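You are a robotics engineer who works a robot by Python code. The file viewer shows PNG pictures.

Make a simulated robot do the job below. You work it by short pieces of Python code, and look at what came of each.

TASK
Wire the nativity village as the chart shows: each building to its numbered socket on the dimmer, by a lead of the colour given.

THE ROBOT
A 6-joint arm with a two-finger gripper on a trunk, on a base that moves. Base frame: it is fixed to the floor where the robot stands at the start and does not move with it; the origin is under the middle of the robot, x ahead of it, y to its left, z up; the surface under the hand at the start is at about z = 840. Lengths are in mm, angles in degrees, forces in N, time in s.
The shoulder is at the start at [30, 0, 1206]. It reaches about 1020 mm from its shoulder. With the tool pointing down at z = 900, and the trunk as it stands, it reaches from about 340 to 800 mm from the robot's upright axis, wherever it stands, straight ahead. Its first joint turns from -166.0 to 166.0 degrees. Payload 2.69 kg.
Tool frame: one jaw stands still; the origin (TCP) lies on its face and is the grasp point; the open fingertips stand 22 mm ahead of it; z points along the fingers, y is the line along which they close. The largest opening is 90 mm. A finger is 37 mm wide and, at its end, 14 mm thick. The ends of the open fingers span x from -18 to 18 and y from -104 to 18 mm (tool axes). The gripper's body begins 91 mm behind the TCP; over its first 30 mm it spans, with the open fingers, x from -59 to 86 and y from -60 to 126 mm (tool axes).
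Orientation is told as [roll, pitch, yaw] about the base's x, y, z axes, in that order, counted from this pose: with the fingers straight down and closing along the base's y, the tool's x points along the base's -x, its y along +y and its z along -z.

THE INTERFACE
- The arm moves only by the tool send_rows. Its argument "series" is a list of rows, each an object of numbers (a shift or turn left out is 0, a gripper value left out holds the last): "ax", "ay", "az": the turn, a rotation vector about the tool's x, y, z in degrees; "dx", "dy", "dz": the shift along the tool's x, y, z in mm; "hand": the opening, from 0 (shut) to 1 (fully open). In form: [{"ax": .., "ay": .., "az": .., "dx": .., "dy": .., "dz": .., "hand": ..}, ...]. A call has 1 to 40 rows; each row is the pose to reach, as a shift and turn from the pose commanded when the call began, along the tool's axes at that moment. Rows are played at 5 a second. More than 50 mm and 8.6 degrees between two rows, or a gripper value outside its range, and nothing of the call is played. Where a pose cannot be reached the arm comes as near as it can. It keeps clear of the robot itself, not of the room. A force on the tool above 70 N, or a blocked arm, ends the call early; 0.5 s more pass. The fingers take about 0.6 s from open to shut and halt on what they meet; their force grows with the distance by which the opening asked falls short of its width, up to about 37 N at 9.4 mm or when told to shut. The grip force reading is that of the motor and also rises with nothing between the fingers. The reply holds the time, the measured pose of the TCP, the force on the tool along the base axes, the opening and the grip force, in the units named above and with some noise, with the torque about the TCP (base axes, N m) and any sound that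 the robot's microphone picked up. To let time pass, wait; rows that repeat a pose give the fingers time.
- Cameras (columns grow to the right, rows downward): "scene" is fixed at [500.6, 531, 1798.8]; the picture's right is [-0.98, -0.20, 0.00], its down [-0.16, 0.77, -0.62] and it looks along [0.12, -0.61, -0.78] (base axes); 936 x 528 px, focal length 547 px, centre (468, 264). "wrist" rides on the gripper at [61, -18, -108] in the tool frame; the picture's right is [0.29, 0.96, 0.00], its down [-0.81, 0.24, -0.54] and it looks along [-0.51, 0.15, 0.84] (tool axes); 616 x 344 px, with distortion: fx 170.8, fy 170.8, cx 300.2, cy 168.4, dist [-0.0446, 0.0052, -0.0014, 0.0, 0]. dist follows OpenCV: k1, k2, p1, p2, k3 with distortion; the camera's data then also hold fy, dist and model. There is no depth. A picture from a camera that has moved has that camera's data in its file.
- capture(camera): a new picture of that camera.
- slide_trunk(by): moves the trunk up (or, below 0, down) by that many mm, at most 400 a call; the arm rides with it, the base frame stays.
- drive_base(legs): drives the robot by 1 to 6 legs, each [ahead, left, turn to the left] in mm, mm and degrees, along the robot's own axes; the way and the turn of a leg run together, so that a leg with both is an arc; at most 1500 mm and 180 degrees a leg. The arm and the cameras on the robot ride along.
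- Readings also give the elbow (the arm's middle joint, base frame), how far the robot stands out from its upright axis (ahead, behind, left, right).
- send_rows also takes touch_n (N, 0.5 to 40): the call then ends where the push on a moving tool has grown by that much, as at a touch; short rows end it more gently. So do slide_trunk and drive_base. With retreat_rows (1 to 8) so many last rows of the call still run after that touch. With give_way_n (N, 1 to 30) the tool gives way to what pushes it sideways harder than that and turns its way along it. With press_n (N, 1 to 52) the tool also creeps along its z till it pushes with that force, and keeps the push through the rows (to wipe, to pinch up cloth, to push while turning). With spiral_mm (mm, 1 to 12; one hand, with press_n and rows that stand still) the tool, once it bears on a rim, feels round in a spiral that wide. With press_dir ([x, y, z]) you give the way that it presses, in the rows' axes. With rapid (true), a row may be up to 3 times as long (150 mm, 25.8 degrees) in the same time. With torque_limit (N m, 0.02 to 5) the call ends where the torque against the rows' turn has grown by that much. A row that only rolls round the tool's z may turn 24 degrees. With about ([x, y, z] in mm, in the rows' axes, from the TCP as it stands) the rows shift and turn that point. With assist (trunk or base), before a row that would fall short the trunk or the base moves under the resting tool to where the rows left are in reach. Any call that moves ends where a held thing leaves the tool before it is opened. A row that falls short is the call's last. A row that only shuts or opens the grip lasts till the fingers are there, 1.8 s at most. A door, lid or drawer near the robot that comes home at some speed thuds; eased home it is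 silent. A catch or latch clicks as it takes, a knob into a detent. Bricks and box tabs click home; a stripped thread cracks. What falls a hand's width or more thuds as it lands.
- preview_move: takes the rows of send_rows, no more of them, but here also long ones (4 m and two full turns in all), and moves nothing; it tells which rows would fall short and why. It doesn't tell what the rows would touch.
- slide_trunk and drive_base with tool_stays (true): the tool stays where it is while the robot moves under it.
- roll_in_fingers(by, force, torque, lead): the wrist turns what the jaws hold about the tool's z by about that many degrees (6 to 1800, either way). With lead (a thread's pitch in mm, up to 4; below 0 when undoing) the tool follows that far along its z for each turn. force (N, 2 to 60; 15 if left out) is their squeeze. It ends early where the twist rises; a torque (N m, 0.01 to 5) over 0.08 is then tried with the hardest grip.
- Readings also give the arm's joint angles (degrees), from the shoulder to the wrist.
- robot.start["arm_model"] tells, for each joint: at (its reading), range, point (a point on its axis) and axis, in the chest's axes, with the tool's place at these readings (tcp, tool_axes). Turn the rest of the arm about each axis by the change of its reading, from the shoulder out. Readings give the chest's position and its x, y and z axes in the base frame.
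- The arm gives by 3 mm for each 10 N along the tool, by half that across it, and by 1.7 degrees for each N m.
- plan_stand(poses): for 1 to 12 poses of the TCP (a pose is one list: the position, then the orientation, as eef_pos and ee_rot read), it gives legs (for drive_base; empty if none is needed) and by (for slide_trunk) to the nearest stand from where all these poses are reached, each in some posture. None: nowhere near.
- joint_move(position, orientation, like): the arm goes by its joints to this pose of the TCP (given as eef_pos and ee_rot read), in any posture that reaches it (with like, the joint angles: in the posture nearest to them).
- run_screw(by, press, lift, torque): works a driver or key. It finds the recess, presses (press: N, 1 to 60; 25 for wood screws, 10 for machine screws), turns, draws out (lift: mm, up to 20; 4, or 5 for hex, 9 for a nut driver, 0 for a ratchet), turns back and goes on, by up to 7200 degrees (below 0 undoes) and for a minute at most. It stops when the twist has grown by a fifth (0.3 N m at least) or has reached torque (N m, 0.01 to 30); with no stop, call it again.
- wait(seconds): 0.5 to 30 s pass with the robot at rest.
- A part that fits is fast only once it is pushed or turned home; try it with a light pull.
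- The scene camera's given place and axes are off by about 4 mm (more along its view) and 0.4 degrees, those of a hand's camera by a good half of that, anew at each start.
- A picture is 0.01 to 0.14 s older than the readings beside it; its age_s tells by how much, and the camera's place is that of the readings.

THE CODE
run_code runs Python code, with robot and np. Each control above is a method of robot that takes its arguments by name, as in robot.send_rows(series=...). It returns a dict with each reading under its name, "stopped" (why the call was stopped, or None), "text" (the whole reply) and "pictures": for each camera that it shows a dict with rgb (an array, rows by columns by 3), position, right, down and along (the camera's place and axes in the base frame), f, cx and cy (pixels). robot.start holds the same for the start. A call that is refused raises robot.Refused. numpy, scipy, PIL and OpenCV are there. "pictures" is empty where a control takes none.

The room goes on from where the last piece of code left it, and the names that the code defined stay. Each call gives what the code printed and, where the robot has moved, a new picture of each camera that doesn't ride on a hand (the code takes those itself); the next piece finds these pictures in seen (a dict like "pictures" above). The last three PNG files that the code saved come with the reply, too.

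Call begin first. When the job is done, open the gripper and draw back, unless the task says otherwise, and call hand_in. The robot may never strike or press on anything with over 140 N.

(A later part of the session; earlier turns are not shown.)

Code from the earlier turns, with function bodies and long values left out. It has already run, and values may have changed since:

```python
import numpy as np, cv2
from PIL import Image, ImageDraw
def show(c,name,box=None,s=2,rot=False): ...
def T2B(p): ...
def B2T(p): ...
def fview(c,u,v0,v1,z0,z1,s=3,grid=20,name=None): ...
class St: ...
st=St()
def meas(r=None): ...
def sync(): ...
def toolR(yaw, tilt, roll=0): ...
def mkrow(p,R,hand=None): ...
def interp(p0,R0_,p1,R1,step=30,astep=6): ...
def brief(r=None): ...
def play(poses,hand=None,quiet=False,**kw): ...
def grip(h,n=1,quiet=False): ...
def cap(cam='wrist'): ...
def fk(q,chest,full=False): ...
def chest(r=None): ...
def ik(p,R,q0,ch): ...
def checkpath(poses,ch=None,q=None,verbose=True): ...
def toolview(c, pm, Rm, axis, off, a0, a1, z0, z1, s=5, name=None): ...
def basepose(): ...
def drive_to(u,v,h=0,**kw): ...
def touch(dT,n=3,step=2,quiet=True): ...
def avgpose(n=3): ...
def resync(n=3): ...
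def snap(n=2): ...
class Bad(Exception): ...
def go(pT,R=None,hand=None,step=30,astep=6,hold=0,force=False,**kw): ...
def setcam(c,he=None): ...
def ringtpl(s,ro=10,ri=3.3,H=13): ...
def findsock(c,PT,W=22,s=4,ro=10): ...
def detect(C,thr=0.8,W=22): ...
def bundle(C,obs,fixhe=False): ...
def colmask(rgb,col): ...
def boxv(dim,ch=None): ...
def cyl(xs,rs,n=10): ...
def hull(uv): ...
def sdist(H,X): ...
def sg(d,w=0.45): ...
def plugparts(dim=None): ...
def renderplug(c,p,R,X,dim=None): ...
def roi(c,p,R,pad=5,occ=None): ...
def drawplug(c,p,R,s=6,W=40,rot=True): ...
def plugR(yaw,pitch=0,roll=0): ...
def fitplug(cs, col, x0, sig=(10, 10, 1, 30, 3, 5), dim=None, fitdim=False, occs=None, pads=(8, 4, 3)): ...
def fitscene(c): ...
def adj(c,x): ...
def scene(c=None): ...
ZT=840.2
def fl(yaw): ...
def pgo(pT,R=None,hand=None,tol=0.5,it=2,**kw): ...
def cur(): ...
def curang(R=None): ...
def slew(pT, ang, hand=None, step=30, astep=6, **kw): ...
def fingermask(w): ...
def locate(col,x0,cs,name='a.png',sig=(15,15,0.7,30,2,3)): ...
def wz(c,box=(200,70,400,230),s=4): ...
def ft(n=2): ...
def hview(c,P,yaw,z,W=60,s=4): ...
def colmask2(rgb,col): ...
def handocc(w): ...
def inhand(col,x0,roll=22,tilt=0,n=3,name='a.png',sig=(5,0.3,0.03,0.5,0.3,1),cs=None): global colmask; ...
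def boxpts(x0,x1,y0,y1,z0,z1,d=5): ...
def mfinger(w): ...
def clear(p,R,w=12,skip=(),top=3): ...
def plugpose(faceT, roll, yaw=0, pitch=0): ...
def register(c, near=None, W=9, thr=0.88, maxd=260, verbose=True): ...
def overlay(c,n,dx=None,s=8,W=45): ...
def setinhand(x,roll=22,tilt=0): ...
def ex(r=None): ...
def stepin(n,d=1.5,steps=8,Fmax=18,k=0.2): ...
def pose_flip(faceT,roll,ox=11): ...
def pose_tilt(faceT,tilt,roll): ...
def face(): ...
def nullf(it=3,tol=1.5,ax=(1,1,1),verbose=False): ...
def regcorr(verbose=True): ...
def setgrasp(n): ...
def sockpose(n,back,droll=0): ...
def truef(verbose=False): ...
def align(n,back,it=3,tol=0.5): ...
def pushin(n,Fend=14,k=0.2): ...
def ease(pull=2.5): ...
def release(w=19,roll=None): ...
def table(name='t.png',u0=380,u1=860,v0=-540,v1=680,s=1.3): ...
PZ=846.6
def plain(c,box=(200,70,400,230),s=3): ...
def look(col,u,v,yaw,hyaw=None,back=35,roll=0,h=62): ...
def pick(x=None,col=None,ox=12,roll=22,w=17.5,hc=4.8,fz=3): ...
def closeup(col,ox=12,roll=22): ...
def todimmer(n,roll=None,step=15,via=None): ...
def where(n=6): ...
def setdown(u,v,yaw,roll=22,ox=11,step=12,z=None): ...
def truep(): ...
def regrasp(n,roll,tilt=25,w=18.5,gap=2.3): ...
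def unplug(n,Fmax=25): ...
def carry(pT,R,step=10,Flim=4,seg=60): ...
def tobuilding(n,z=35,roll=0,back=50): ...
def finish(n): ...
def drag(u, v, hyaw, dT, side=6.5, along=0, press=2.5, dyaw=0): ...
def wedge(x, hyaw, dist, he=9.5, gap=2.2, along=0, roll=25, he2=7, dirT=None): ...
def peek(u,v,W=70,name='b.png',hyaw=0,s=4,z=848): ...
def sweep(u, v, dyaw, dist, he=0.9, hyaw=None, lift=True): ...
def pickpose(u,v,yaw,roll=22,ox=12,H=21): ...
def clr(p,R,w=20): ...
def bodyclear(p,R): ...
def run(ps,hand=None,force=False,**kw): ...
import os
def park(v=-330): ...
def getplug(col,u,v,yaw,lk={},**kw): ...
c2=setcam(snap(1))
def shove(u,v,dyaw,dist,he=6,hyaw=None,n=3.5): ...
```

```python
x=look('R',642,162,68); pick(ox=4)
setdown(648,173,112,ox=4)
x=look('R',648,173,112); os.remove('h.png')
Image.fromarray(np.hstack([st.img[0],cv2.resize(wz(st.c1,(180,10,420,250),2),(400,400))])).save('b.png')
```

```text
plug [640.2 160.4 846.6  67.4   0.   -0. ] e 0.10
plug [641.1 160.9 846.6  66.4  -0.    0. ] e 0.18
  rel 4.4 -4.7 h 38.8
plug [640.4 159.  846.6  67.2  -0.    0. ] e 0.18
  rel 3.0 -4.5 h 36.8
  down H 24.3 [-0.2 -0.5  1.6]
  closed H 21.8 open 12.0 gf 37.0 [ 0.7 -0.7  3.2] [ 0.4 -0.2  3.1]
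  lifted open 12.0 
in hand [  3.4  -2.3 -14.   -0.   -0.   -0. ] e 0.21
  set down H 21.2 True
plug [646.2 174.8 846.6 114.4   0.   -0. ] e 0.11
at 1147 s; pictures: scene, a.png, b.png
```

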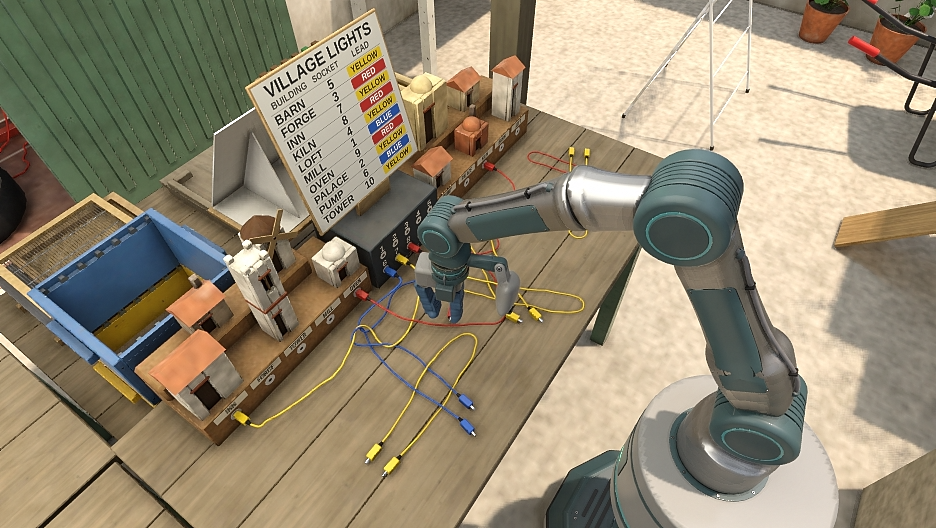

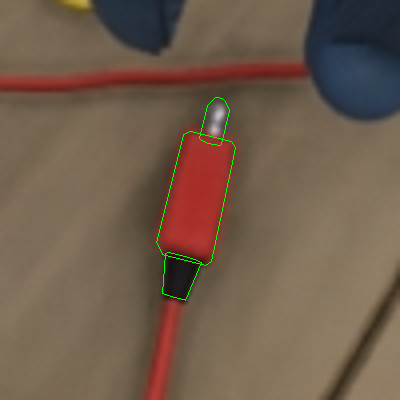

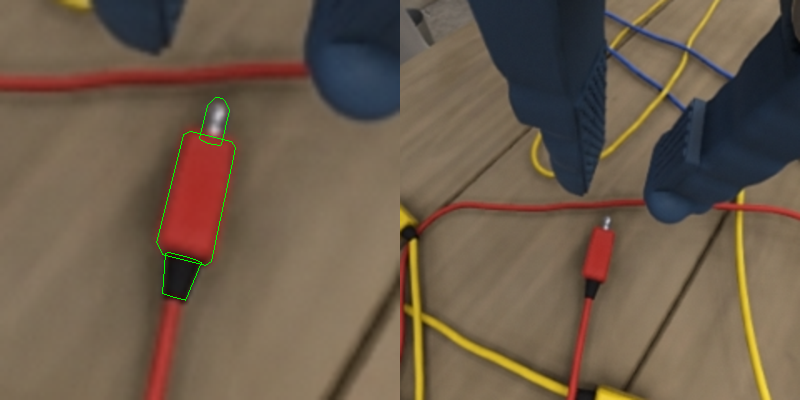

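```python
getplug('R',646,175,114)
go(cur()+[0,0,45],quiet=True,step=10)
slew([660,70,935],(30,0,15),step=12,astep=5,quiet=True); print(ft(1)[0])
os.rename('a.png','p.png')
todimmer(9); finish(9)
park(-200); table('a.png',400,850,-250,560,1.5)
```

```text
plug [647.5 173.5 846.6 114.4   0.   -0. ] e 0.10
plug [646.4 175.  846.6 112.1  -0.   -0. ] e 0.11
  rel 12.3 -6.9 h 37.2
plug [646.7 174.5 846.6 112.8  -0.    0. ] e 0.10
  rel 12.3 -3.6 h 37.5
  down H 26.0 [ 0.8 -0.2  1.2]
  closed H 21.2 open 12.6 gf 37.2 [-0.7 -0.4  3. ] [0.1 0.3 3.1]
  lifted open 12.6 
in hand [ 12.6  -2.6 -14.   -0.   -0.   -0.1] e 0.21
in hand [ 12.3  -2.6 -13.8  -0.   -2.4   0.5] e 0.21
[ 0.10319104 -0.06520437 -0.15      ]
t1170 T [737.1  66.6 914.2] yaw 0.2 tilt -0.1 roll 10.1 F [-0.7  0.  -0.1] open 12.6 gf 36.9 q [9, 41, 0, 73, 11, 68, -14] 
   >> joints allow a turn about the tool's z of: [180.0, -150.0]
  align [-6.   0.4 -0.4] 4
  align [-0.1 -0.2 -0.2] 4
  in [-4.6 -1.   0.6] [-3.  -1.6  1.8] 11.9 
  in [-4.7 -0.8 -0.1] [-4.5  0.6  0.3] 11.9 
  in [-2.3 -1.5 -0.9] [-7.4  0.4  2.4] 11.9 
  in [-2.4 -0.4 -0.1] [-10.   -1.1   2. ] 11.9 
  in [ 0.1 -1.2 -0.3] [-7.9  0.   0. ] 11.9 heard: snap
  in [ 1.  -0.9  0.9] [-10.2  -0.4   0.3] 11.9 
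  in [ 1.  -0.8  0.9] [-12.3   1.1  -0.7] 11.9 
  in [ 1.  -0.8  1. ] [-17.2  -0.5   0. ] 11.9 
  end [ 0.3 -1.2  0.4] snap True
  eased [ 0.5 -0.2 -2.1]
  released
at 1198 s; pictures: scene, p.png, a.png
```

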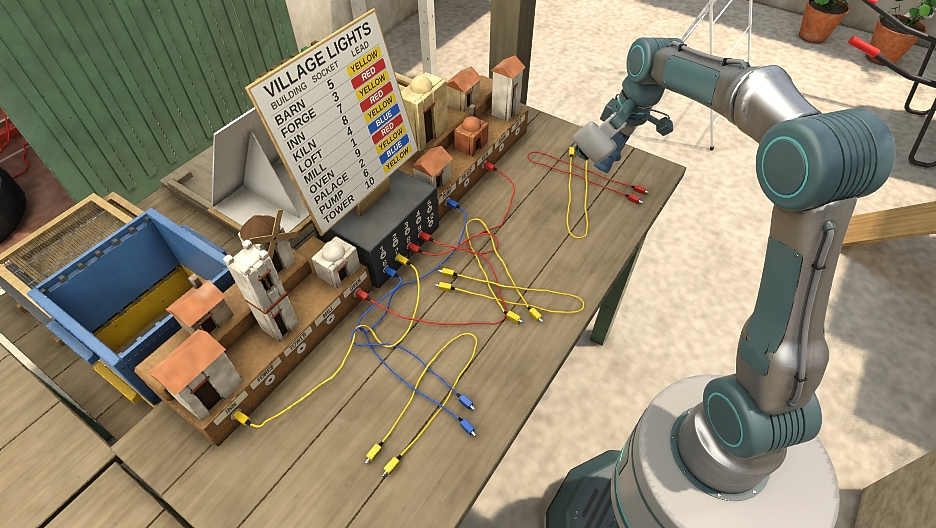

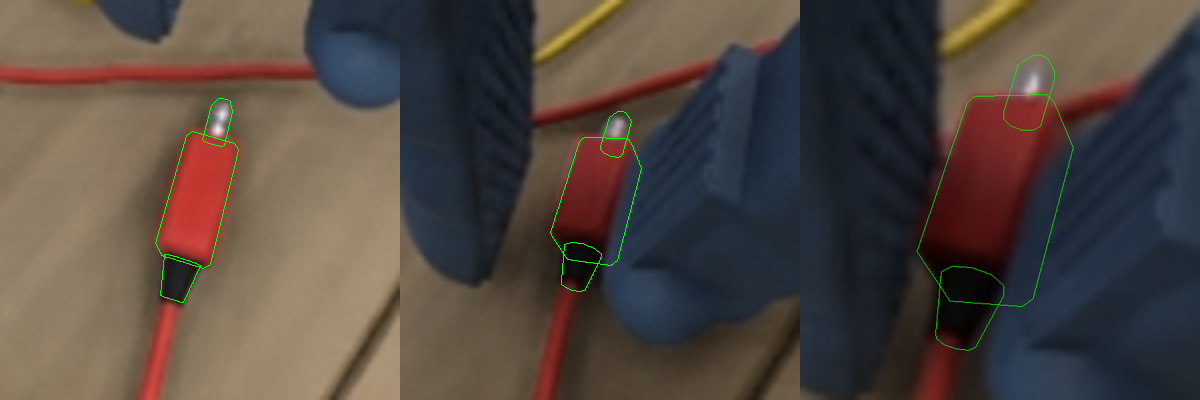

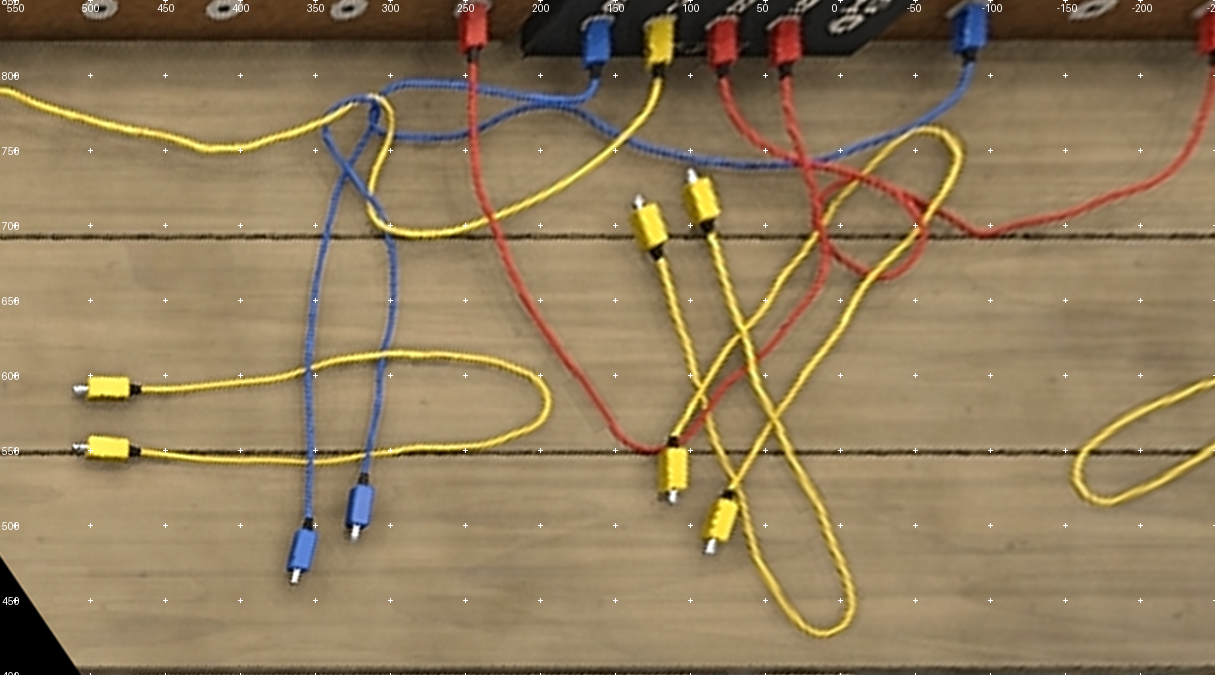

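```python
slew([560,130,1000],(0,0,0),quiet=True); drive_to(60,250,0); resync(1)
slew([540,340,940],(90,0,0),quiet=True)
getplug('B',483,358,166,lk=dict(hyaw=160))
```

```text
t1202 T [558.6 245.4 999.7] yaw -0.1 tilt -0.3 roll 0.1 F [-0.3  0.3  0. ] open 19.2 gf 0.0 q [0, 12, 0, 106, 0, 62, -1] 
base [ 58.5 250.3] -0.35 [149.5, 205.5, -23.1] chest z 989.8
plug [481.6 359.3 846.6 166.5   0.    0. ] e 0.20
plug [481.6 359.1 846.6 166.1   0.   -0. ] e 0.15
  rel 11.0 -3.4 h 36.9
  down H 24.8 [-0.2 -0.9  0.9]
  closed H 21.5 open 12.1 gf 36.7 [-0.4 -0.9  3.8] [-0.6 -0.1  4.1]
  lifted open 12.1 
in hand [ 10.5  -1.4 -14.   -0.   -0.   -0.1] e 0.23
in hand [  9.8  -1.7 -13.1  -0.   -3.   -1.4] e 0.20
at 1222 s; pictures: scene, a.png
```

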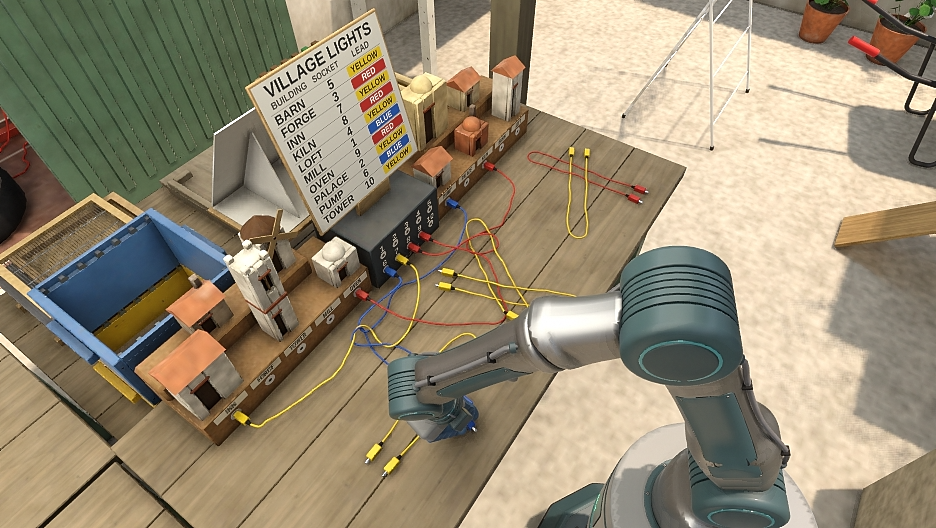

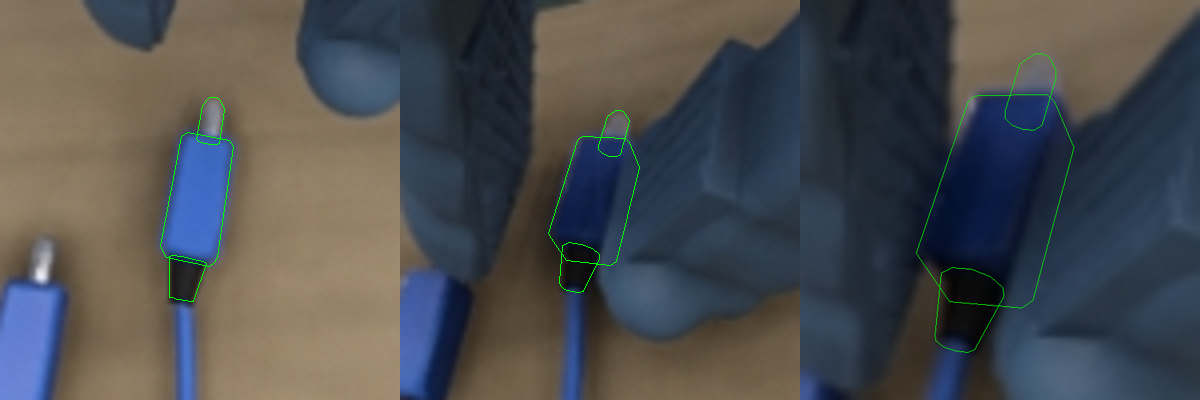

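```python
setinhand([12.0,-2.6,-14.4,0,0,0])
go(cur()+[0,0,50],quiet=True,step=10)
slew([580,340,960],(90,0,22),step=12,astep=5,quiet=True); print(ft(1)[0])
slew([690,250,960],(10,0,22),step=12,astep=5,quiet=True); print(ft(1)[0])
todimmer(1,roll=22); finish(1)
regrasp(1,0); unplug(1); tobuilding('MILL',z=5)
show(st.c,'b.png',rot=True,s=1.6)
```

```text
[-0.18343559  0.20506434  0.28      ]
[ 0.23469031 -0.04266682 -0.08      ]
t1235 T [740.  181.9 943. ] yaw -0.3 tilt -0.2 roll 22.4 F [ 0.5  0.  -0.2] open 12.1 gf 37.3 q [13, 42, 0, 68, 22, 76, -20] 
   >> joints allow a turn about the tool's z of: [190.0, -150.0]
  align [-4.7 -1.8 -1.1] 2
  align [-0.2 -0.7 -0.2] 2
  align [ 0.3 -0.6  0.3] 2
  in [-8.4 -1.8 -0. ] [-2.  -1.6 -0.5] 12.1 
  in [-7.9 -1.4 -0.4] [-5.  -2.6  0.9] 12.1 
  in [-4.5 -2.3 -0. ] [-7.2 -1.9 -0.7] 12.1 
  in [-4.3 -2.2  0.6] [-10.9  -0.3  -0.5] 12.1 
  in [-1.4 -1.1 -0.5] [-7.6 -1.3  1.7] 12.1 heard: snap
  in [-1.2 -2.6 -0.9] [-9.6 -1.1 -0.2] 12.1 
  in [-1.1 -2.7 -0.9] [-14.1  -0.6  -0.3] 12.1 
  end [ 0.9 -0.9 -0.5] snap True
  eased [ 2.  -1.1 -2.1]
  released 
regrasp [ 0.3 -0.4  0.1] open 11.5 33.7 F [ 1.  0. -0.] pl [-13.6  -5.7   8.7] 4
  out ['0.4/7.5', '-3.6/7.4', '-7.5/-3.0heard: pop', '-10.5/-0.1'] 11.5
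  carry ['0.3', '0.5', '0.4']
  align [-4.1 -1.2  0.7] 2
  align [-0.1  0.   0.4] 2
at 1292 s; pictures: scene, a.png, b.png
```

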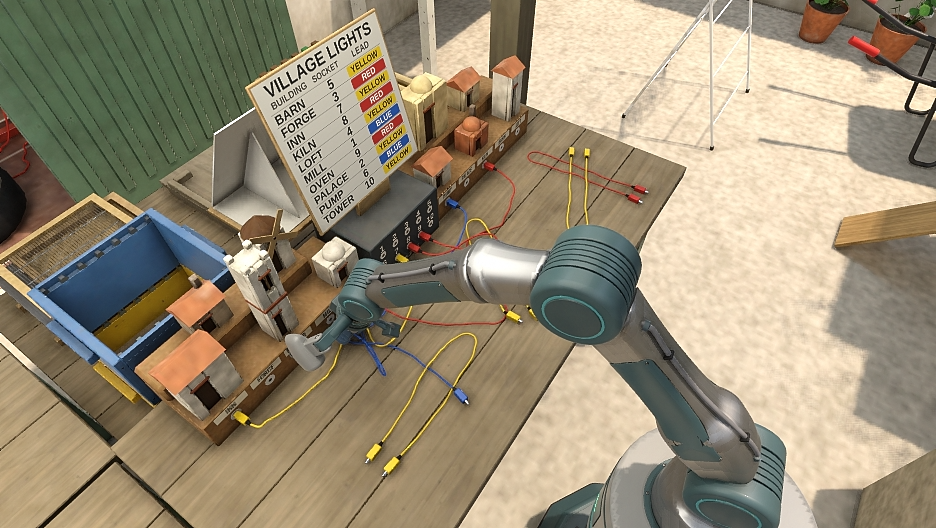

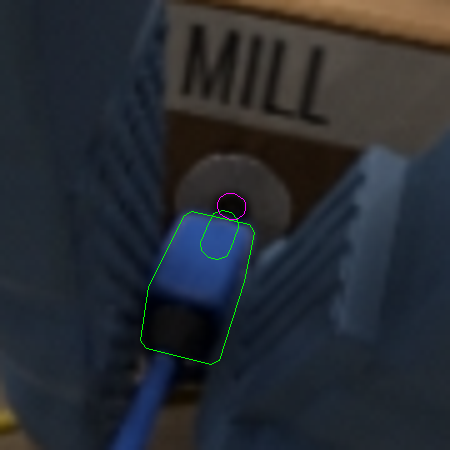

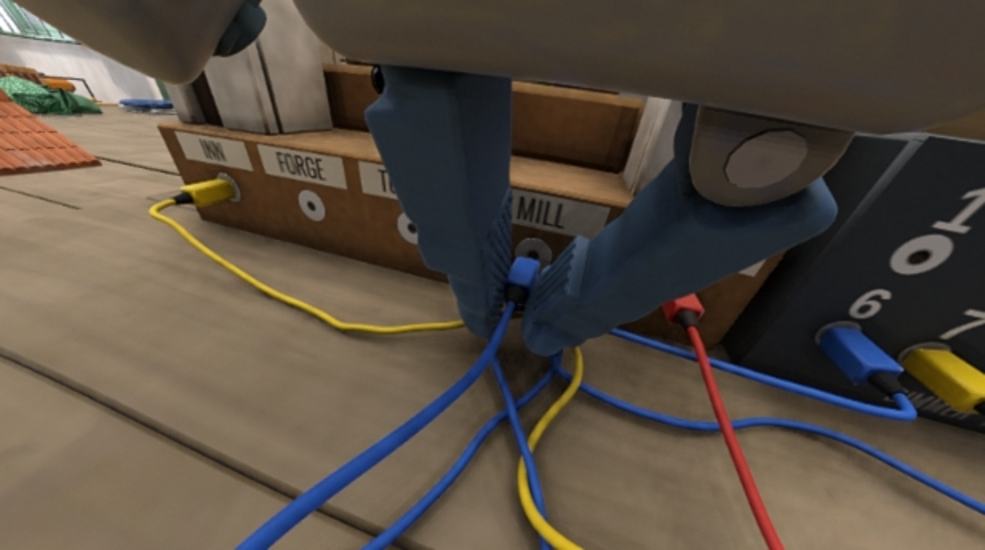

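```python
finish('MILL')
go(np.r_[700,cur()[1],960],quiet=True); slew([600,440,950],(45,0,0),quiet=True)
getplug('Y',592,488,90)
```

```text
in [-9.4  1.  -0.1] [-1.8 -1.3  1.5] 11.5 
  in [-9.1  0.3  1.5] [-3.   0.6  2. ] 11.5 
  in [-6.7  0.2  0.5] [-4.2 -0.4  0.5] 11.5 
  in [-5.6 -0.8  0.6] [-7.3  0.1  0.9] 11.5 
  in [-5.   0.7  1.2] [-10.7   1.5   1.2] 11.5 
  in [-2.   0.4  1. ] [-7.8  0.8 -0.3] 11.5 heard: snap
  in [-1.1 -0.2  1. ] [-9.1  0.5 -0.3] 11.5 
  in [-1.1 -0.3  1.1] [-15.1   1.4   1. ] 11.5 
  end [ 0.1 -0.4  0.5] snap True
  eased [-1.4  0.8 -1.2]
  released 
plug [588.9 488.3 846.6  88.6   0.   -0. ] e 0.22
plug [589.  488.6 846.6  88.3   0.   -0. ] e 0.09
  rel 12.1 -2.8 h 39.8
plug [589.1 488.7 846.6  88.2   0.    0. ] e 0.10
  rel 12.1 -2.8 h 39.9
  down H 24.5 [ 0.6 -0.4  0.8]
  closed H 21.1 open 11.9 gf 36.6 [0.7 0.4 3. ] [-0.5 -0.9  4.6]
  lifted open 11.9 
in hand [ 11.5  -2.4 -14.   -0.   -0.    0.2] e 0.19
in hand [ 11.1  -2.6 -13.5  -0.   -0.5   1.8] e 0.19
at 1332 s; pictures: scene, a.png
```

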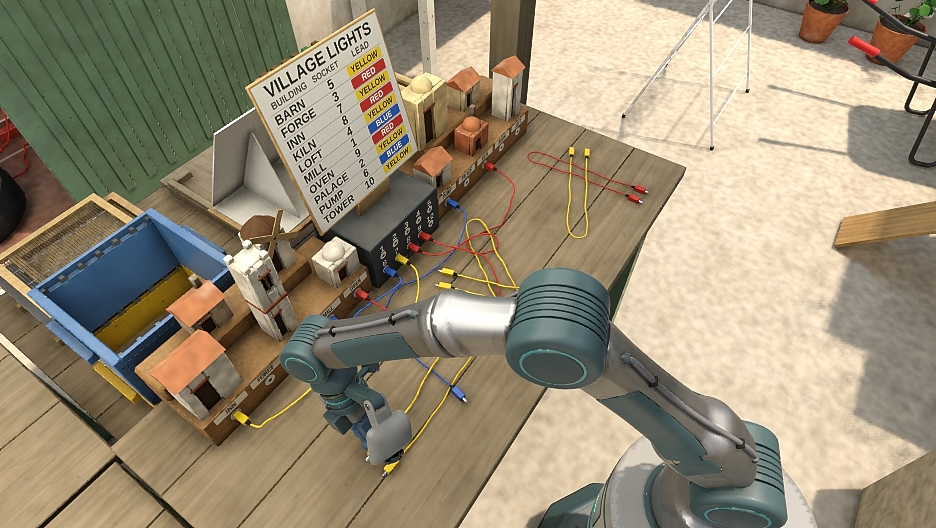

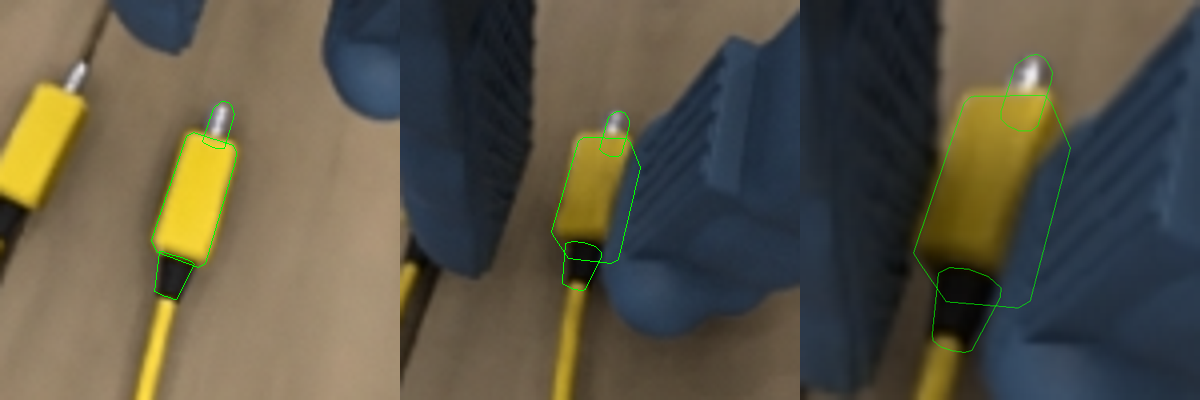

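```python
go(cur()+[0,0,60],quiet=True,step=10)
slew([600,330,970],(40,0,15),step=15,astep=5,quiet=True); print(ft(1)[0])
slew([680,100,960],(0,0,15),step=15,astep=5,quiet=True); print(ft(1)[0])
todimmer(10,roll=14); print(ft(1)[0]); finish(10)
regrasp(10,-8); unplug(10); tobuilding('TOWER',z=55); finish('TOWER')
park(-200); table('b.png',400,850,-100,600,1.7)
```

```text
[-0.08537911 -0.00322614 -0.08      ]
[ 0.11241507 -0.06134209 -0.23      ]
t1344 T [740.6  25.1 914.4] yaw -0.2 tilt 0.1 roll 14.1 F [-0.3 -0.2 -0.2] open 11.9 gf 36.4 q [23, 50, 0, 57, 13, 79, -27] 
   >> joints allow a turn about the tool's z of: [190.0, -140.0]
  align [-4.9 -1.2 -0.8] 4
  align [ 0.2  0.7 -0.6] 5
  align [ 0.2 -0.4  0. ] 4
[-0.30848258  0.01176858 -0.07      ]
  in [-6.4 -0.6  0.4] [-3.3  0.4 -0.7] 11.9 
  in [-5.   0.  -0.3] [-5.4  1.2 -0.8] 11.9 
  in [-6.  -0.  -0.4] [-7.7  1.   1. ] 11.9 
  in [-2.2 -0.   0.3] [-8.1  1.4 -0.2] 11.9 
  in [-1.1 -0.8  2.1] [-8.   0.8 -0.5] 11.9 
  in [-0.7  0.2  1.8] [-10.1  -0.3  -0.5] 11.9 heard: snap
  in [-0.6  0.3  1.7] [-15.   -0.2   2.1] 11.9 
  end [-0.5 -1.2 -0.4] snap True
  eased [-0.1 -3.2 -1.1]
  released 
regrasp [-0.  -0.9 -0.3] open 11.7 33.2 F [-2.3 -0.3  0.5] pl [-14.1  -5.4   8.2] 4
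  out ['-0.0/8.1', '-6.0/3.0', '-9.2/-1.1heard: pop'] 11.7
  carry ['0.3', '0.2', '0.2', '0.5', '0.2', '0.4', '0.3']
  (no sockets seen)
  align [-3.4 -0.7 -0.7] 0
  (no sockets seen)
  align [-0.2 -0.8  0.3] 0
  (no sockets seen)
  align [0.1 0.9 0.1] 0
  (no sockets seen)
  in [-6.8  0.8 -0.8] [-2.1  0.8  1.2] 11.7 
  in [-6.3  0.8 -0.7] [-3.1  0.3  1.4] 11.7 
  in [-4.3 -1.4 -1.2] [-6.6 -0.4  1.6] 11.7 
  in [-4.3 -0.2 -0.9] [-8.8 -0.5 -0.2] 11.7 
  in [-1.   1.4  0.2] [-7.9  0.5 -0. ] 11.7 
  in [ 0.6 -1.  -0.2] [-8.1 -0.2 -0.1] 11.7 heard: snap
  in [ 1.  -0.9 -0.2] [-14.3  -0.2   2.8] 11.7 
  end [-0.1 -0.1  0.3] snap True
  eased [-1.7  1.7 -1. ]
  released
at 1437 s; pictures: scene, a.png, b.png
```

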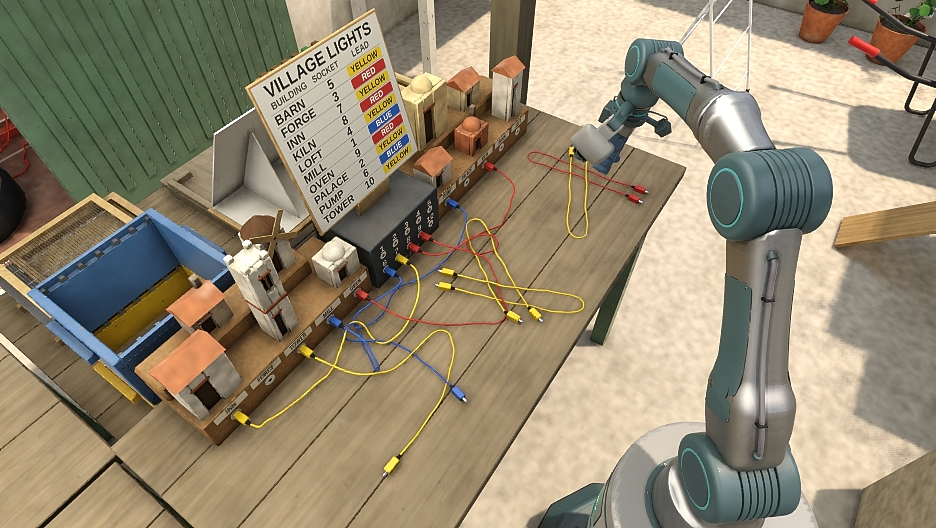

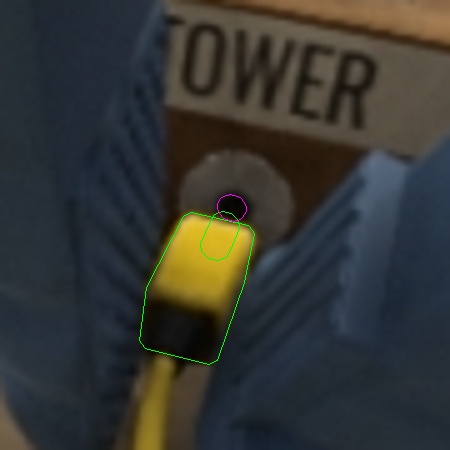

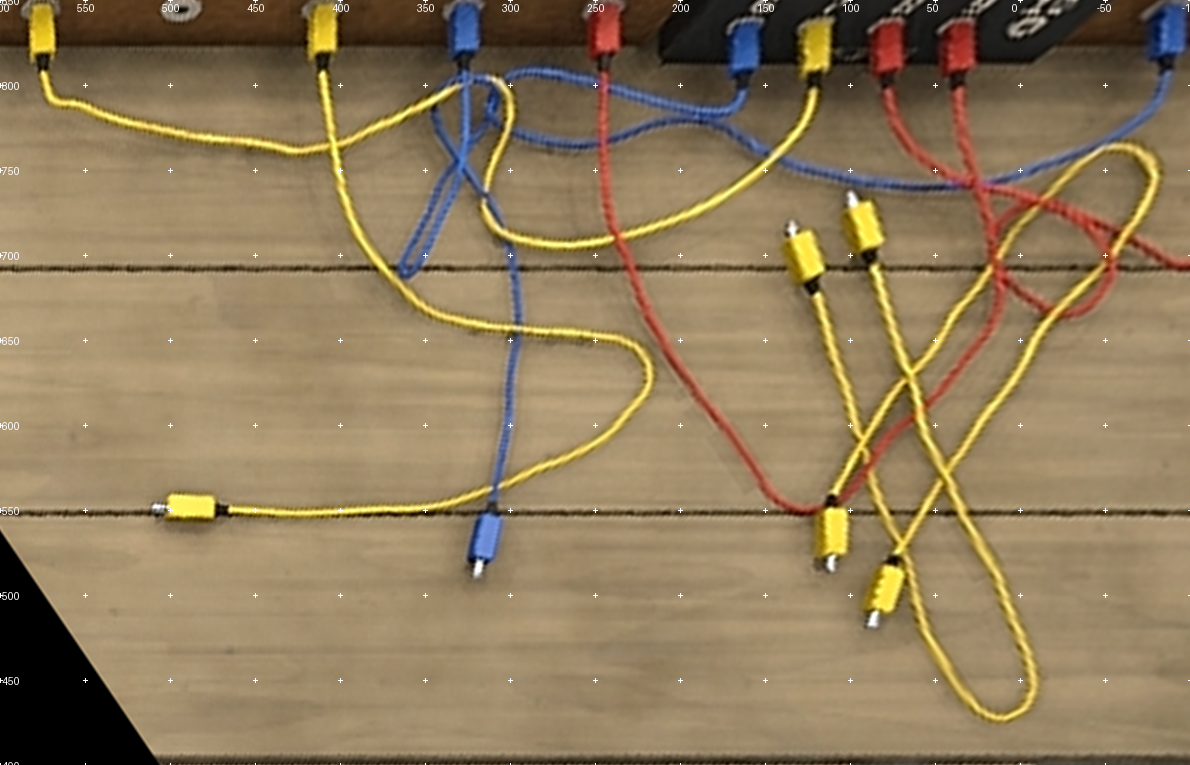

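```python
slew([580,300,980],(45,0,0),quiet=True)
getplug('Y',552,488,90); os.rename('a.png','p.png')
go(cur()+[0,0,45],quiet=True,step=10)
slew([540,330,930],(20,0,15),step=15,astep=5,quiet=True); print(ft(1)[0])
slew([590,110,920],(-30,0,14),step=15,astep=5,quiet=True); print(ft(1)[0])
slew([680,25,920],(-10,0,12),step=15,astep=5,quiet=True); print(ft(1)[0])
todimmer(10,roll=12); print(ft(1)[0]); finish(10)
park(-200); table('a.png',400,850,-100,600,1.7)
```

```text
plug [548.9 488.  846.6  85.7   0.   -0. ] e 0.22
plug [550.1 488.  846.6  85.7   0.   -0. ] e 0.10
  rel 12.2 -4.7 h 37.6
plug [548.1 489.  846.6  85.3   0.    0. ] e 0.10
  rel 12.8 -2.9 h 38.4
  down H 24.6 [1.  0.4 2. ]
  closed H 21.3 open 11.9 gf 37.2 [-0.1 -0.5  3.5] [-0.6 -0.9  3.8]
  lifted open 11.9 
in hand [ 11.5  -2.4 -14.   -0.    0.    0.2] e 0.17
in hand [ 11.2  -2.6 -13.5  -0.   -0.1   1.3] e 0.16
[ 0.01803913 -0.19843031  0.23      ]
[ 0.17975505  0.14031437 -0.32      ]
[-0.45802098  0.18766135  0.02      ]
t1472 T [739.9  26.  915.9] yaw 0.1 tilt -0.0 roll 11.6 F [ 0.2 -0.1 -0.3] open 11.9 gf 36.4 q [22, 49, 0, 58, 11, 78, -26] 
   >> joints allow a turn about the tool's z of: [190.0, -140.0]
  align [-3.9 -0.7 -1.6] 5
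  align [0.  0.4 1. ] 5
  align [ 0.1  0.3 -0.1] 5
[ 0.07851788 -0.03217052  0.07      ]
  in [-9.1 -1.1 -0.6] [-1.7 -1.4  0.4] 11.9 
  in [-7.4 -2.  -0.4] [-3.6 -1.2  1.3] 11.9 
  in [-5.9 -1.2  0. ] [-6.9  1.   1.8] 11.9 
  in [-4.5 -1.3 -0.2] [-9.4 -0.2 -0.2] 11.9 
  in [-2.9  0.5  0. ] [-7.6 -0.3  0.7] 11.9 
  in [-0.4 -0.4 -1. ] [-8.8  0.3  0.4] 11.9 heard: snap
  in [-0.4 -0.4 -1. ] [-15.7   1.2   0.1] 11.9 
  end [-0.4 -0.5 -0.5] snap True
  eased [ 0.7 -2.2 -3.2]
  released
at 1502 s; pictures: scene, p.png, a.png
```

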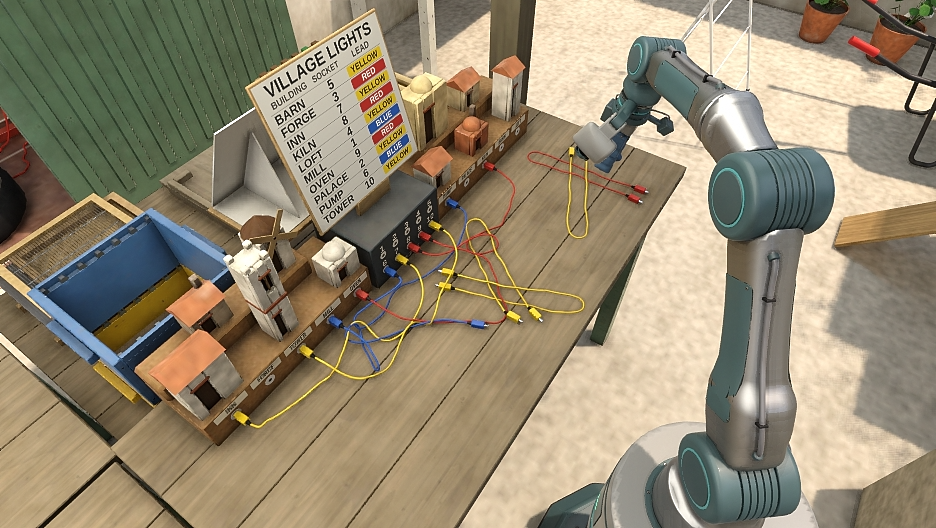

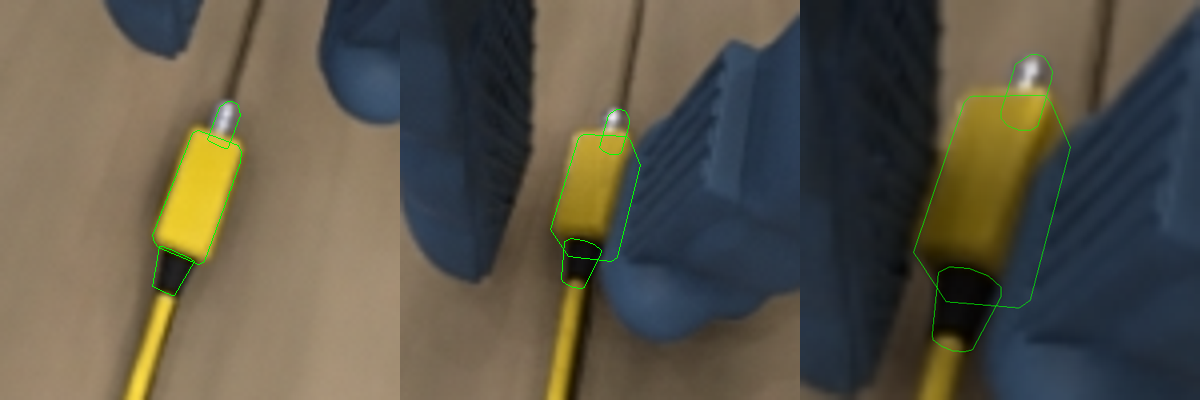

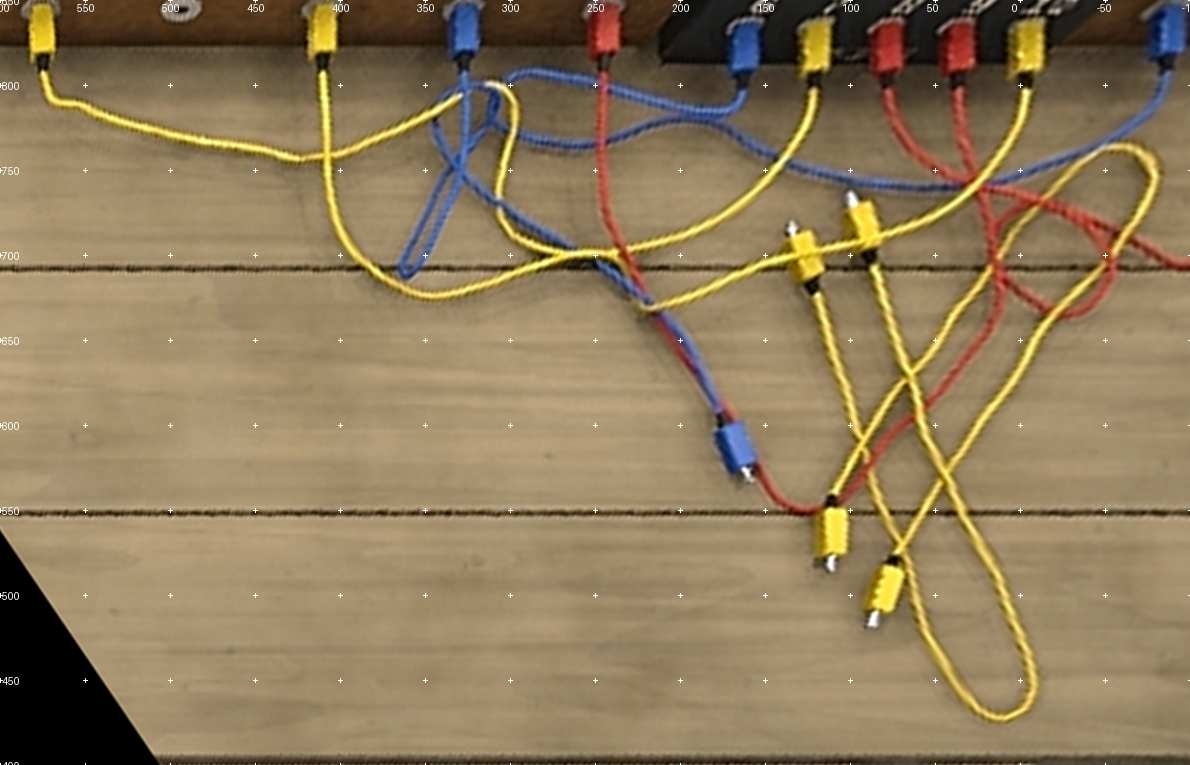

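```python
slew([600,150,980],(0,0,0),quiet=True); c=peek(600,170,W=70,s=4,z=845)
slew([560,165,905],(-140,0,0),quiet=True,hand=0.4); c2=setcam(snap(1)); show(c2,'a.png',box=(170,0,430,190),s=3.5,rot=True)
```

```text
at 1513 s; pictures: scene, b.png, a.png
```

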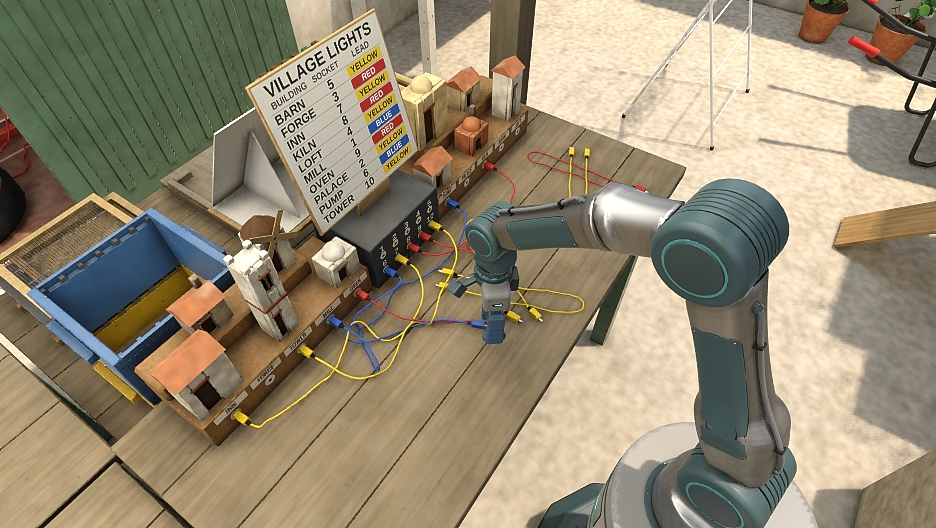

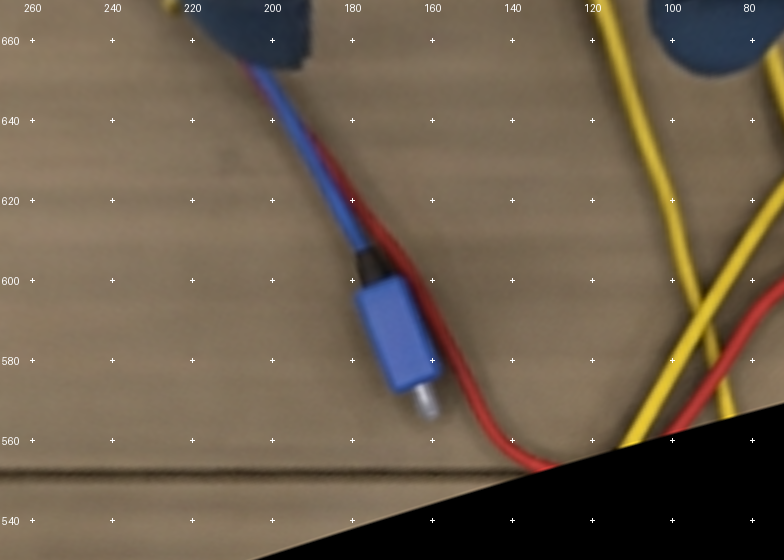

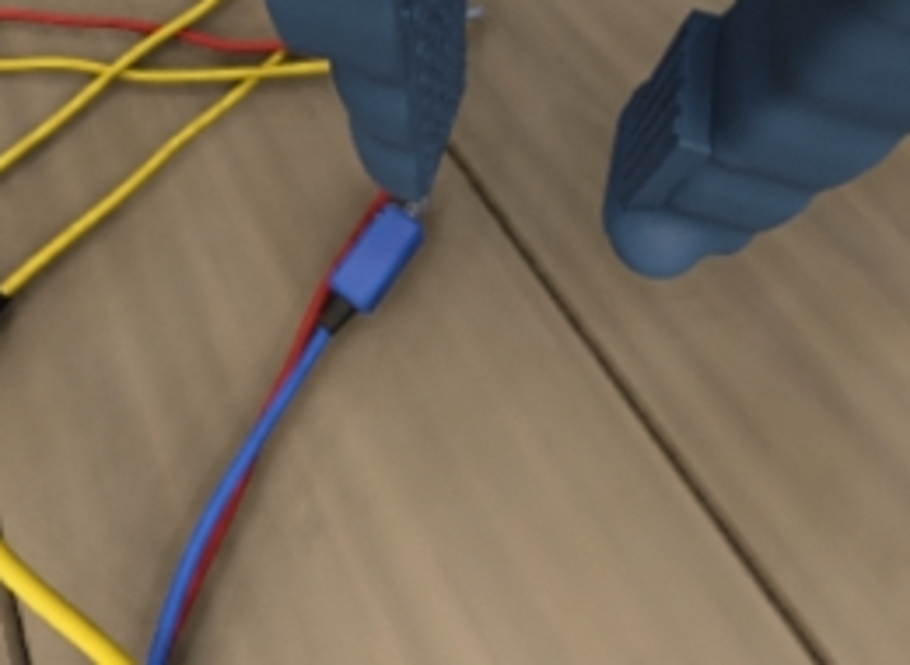

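```python
x,e=locate('B',[586,169,PZ,-160,0,0],[c],sig=(15,15,0.01,30,.03,.03),name=None)
f,l=fl(x[3]); P=x[:3]+l*10-f*5
shove(P[0],P[1],x[3]-90,62,he=6.5,hyaw=x[3])
c=peek(575,215,W=70,s=3.5,z=845)
```

```text
plug [ 586.6  168.4  846.6 -157.2    0.     0. ] e 0.19
  tip h 7.3 False
  shoved None
at 1533 s; pictures: scene, b.png
```

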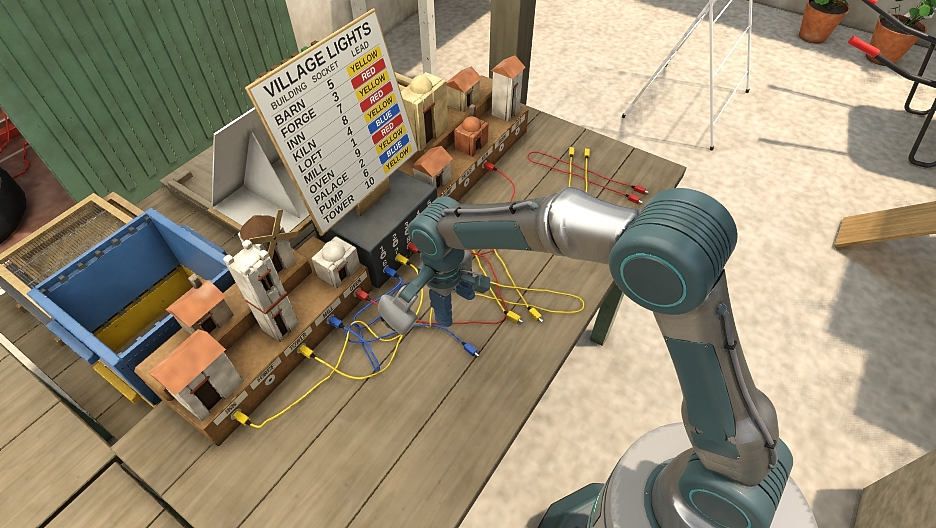

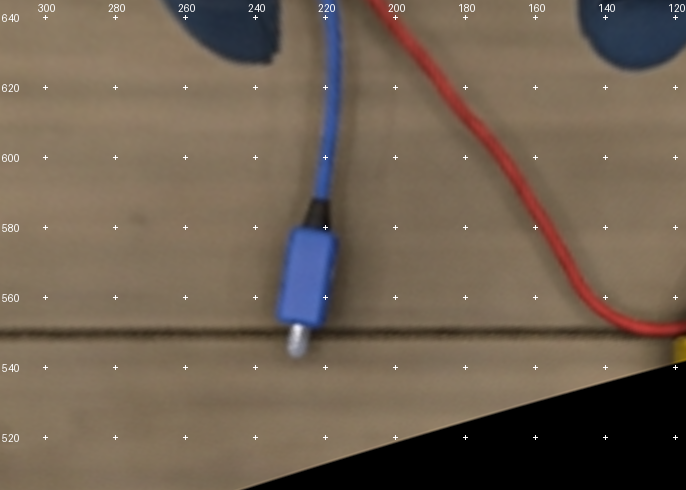

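```python
slew([580,230,930],(90,0,0),quiet=True)
getplug('B',566,225,172,lk=dict(hyaw=155)); os.rename('a.png','p.png')
setinhand([st.xh[0]-0.5,-2.6,-14.4,0,0,0])
go(cur()+[15,0,45],quiet=True,step=10)
slew([630,230,945],(90,0,22),step=12,astep=5,quiet=True); print(ft(1)[0])
slew([700,200,950],(10,0,22),step=12,astep=5,quiet=True); print(ft(1)[0])
todimmer(1,roll=22); print(ft(1)[0]); finish(1)
park(-200); table('a.png',400,850,-100,600,1.7)
```

```text
plug [566.1 224.4 846.6 171.6   0.    0. ] e 0.16
plug [565.7 224.5 846.6 171.3   0.   -0. ] e 0.13
  rel 11.9 -3.8 h 38.7
  down H 25.6 [-0.4  0.6  1.2]
  closed H 19.9 open 12.0 gf 36.9 [-2.6  2.1  6.7] [-1.   0.1  6. ]
  lifted open 12.0 
in hand [  9.6  -2.7 -14.   -0.   -0.   -0.1] e 0.16
in hand [ 10.4  -2.1 -15.1  -0.   -2.5  -3.7] e 0.15
[-0.32524943  0.36250904 -0.45      ]
[-0.05084578  0.04375736 -0.11      ]
t1563 T [742.6 180.7 943.4] yaw 0.3 tilt -0.0 roll 22.1 F [0.6 0.4 0.5] open 12.0 gf 37.2 q [13, 43, 0, 67, 22, 76, -20] 
   >> joints allow a turn about the tool's z of: [190.0, -150.0]
  align [-4.2 -1.5 -0.5] 1
  (no sockets seen)
  align [-0.6  0.1 -0.2] 0
[ 0.05707087 -0.08451577 -0.56      ]
  (no sockets seen)
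  in [-8.1 -0.5 -1.3] [-3.4 -1.4  1.2] 12.0 
  in [-7.  -0.3 -0.8] [-5.2 -0.6  1.9] 12.0 
  in [-4.1 -0.1 -0.1] [-7.9 -0.3 -0.7] 12.0 
  in [-4.3 -0.1 -0.3] [-11.2  -1.1  -0.3] 12.0 
  in [-1.2  0.2 -1.9] [-8.  -0.7  1.9] 12.0 heard: snap
  in [ 0.2 -1.7 -0.7] [-10.2  -1.7   0.2] 12.0 
  in [ 0.3 -1.8 -0.7] [-14.7  -1.4   2.2] 12.0 
  end [ 0.3 -0.6 -0.7] snap True
  eased [ 0.5  0.6 -1.7]
  released
at 1592 s; pictures: scene, p.png, a.png
```

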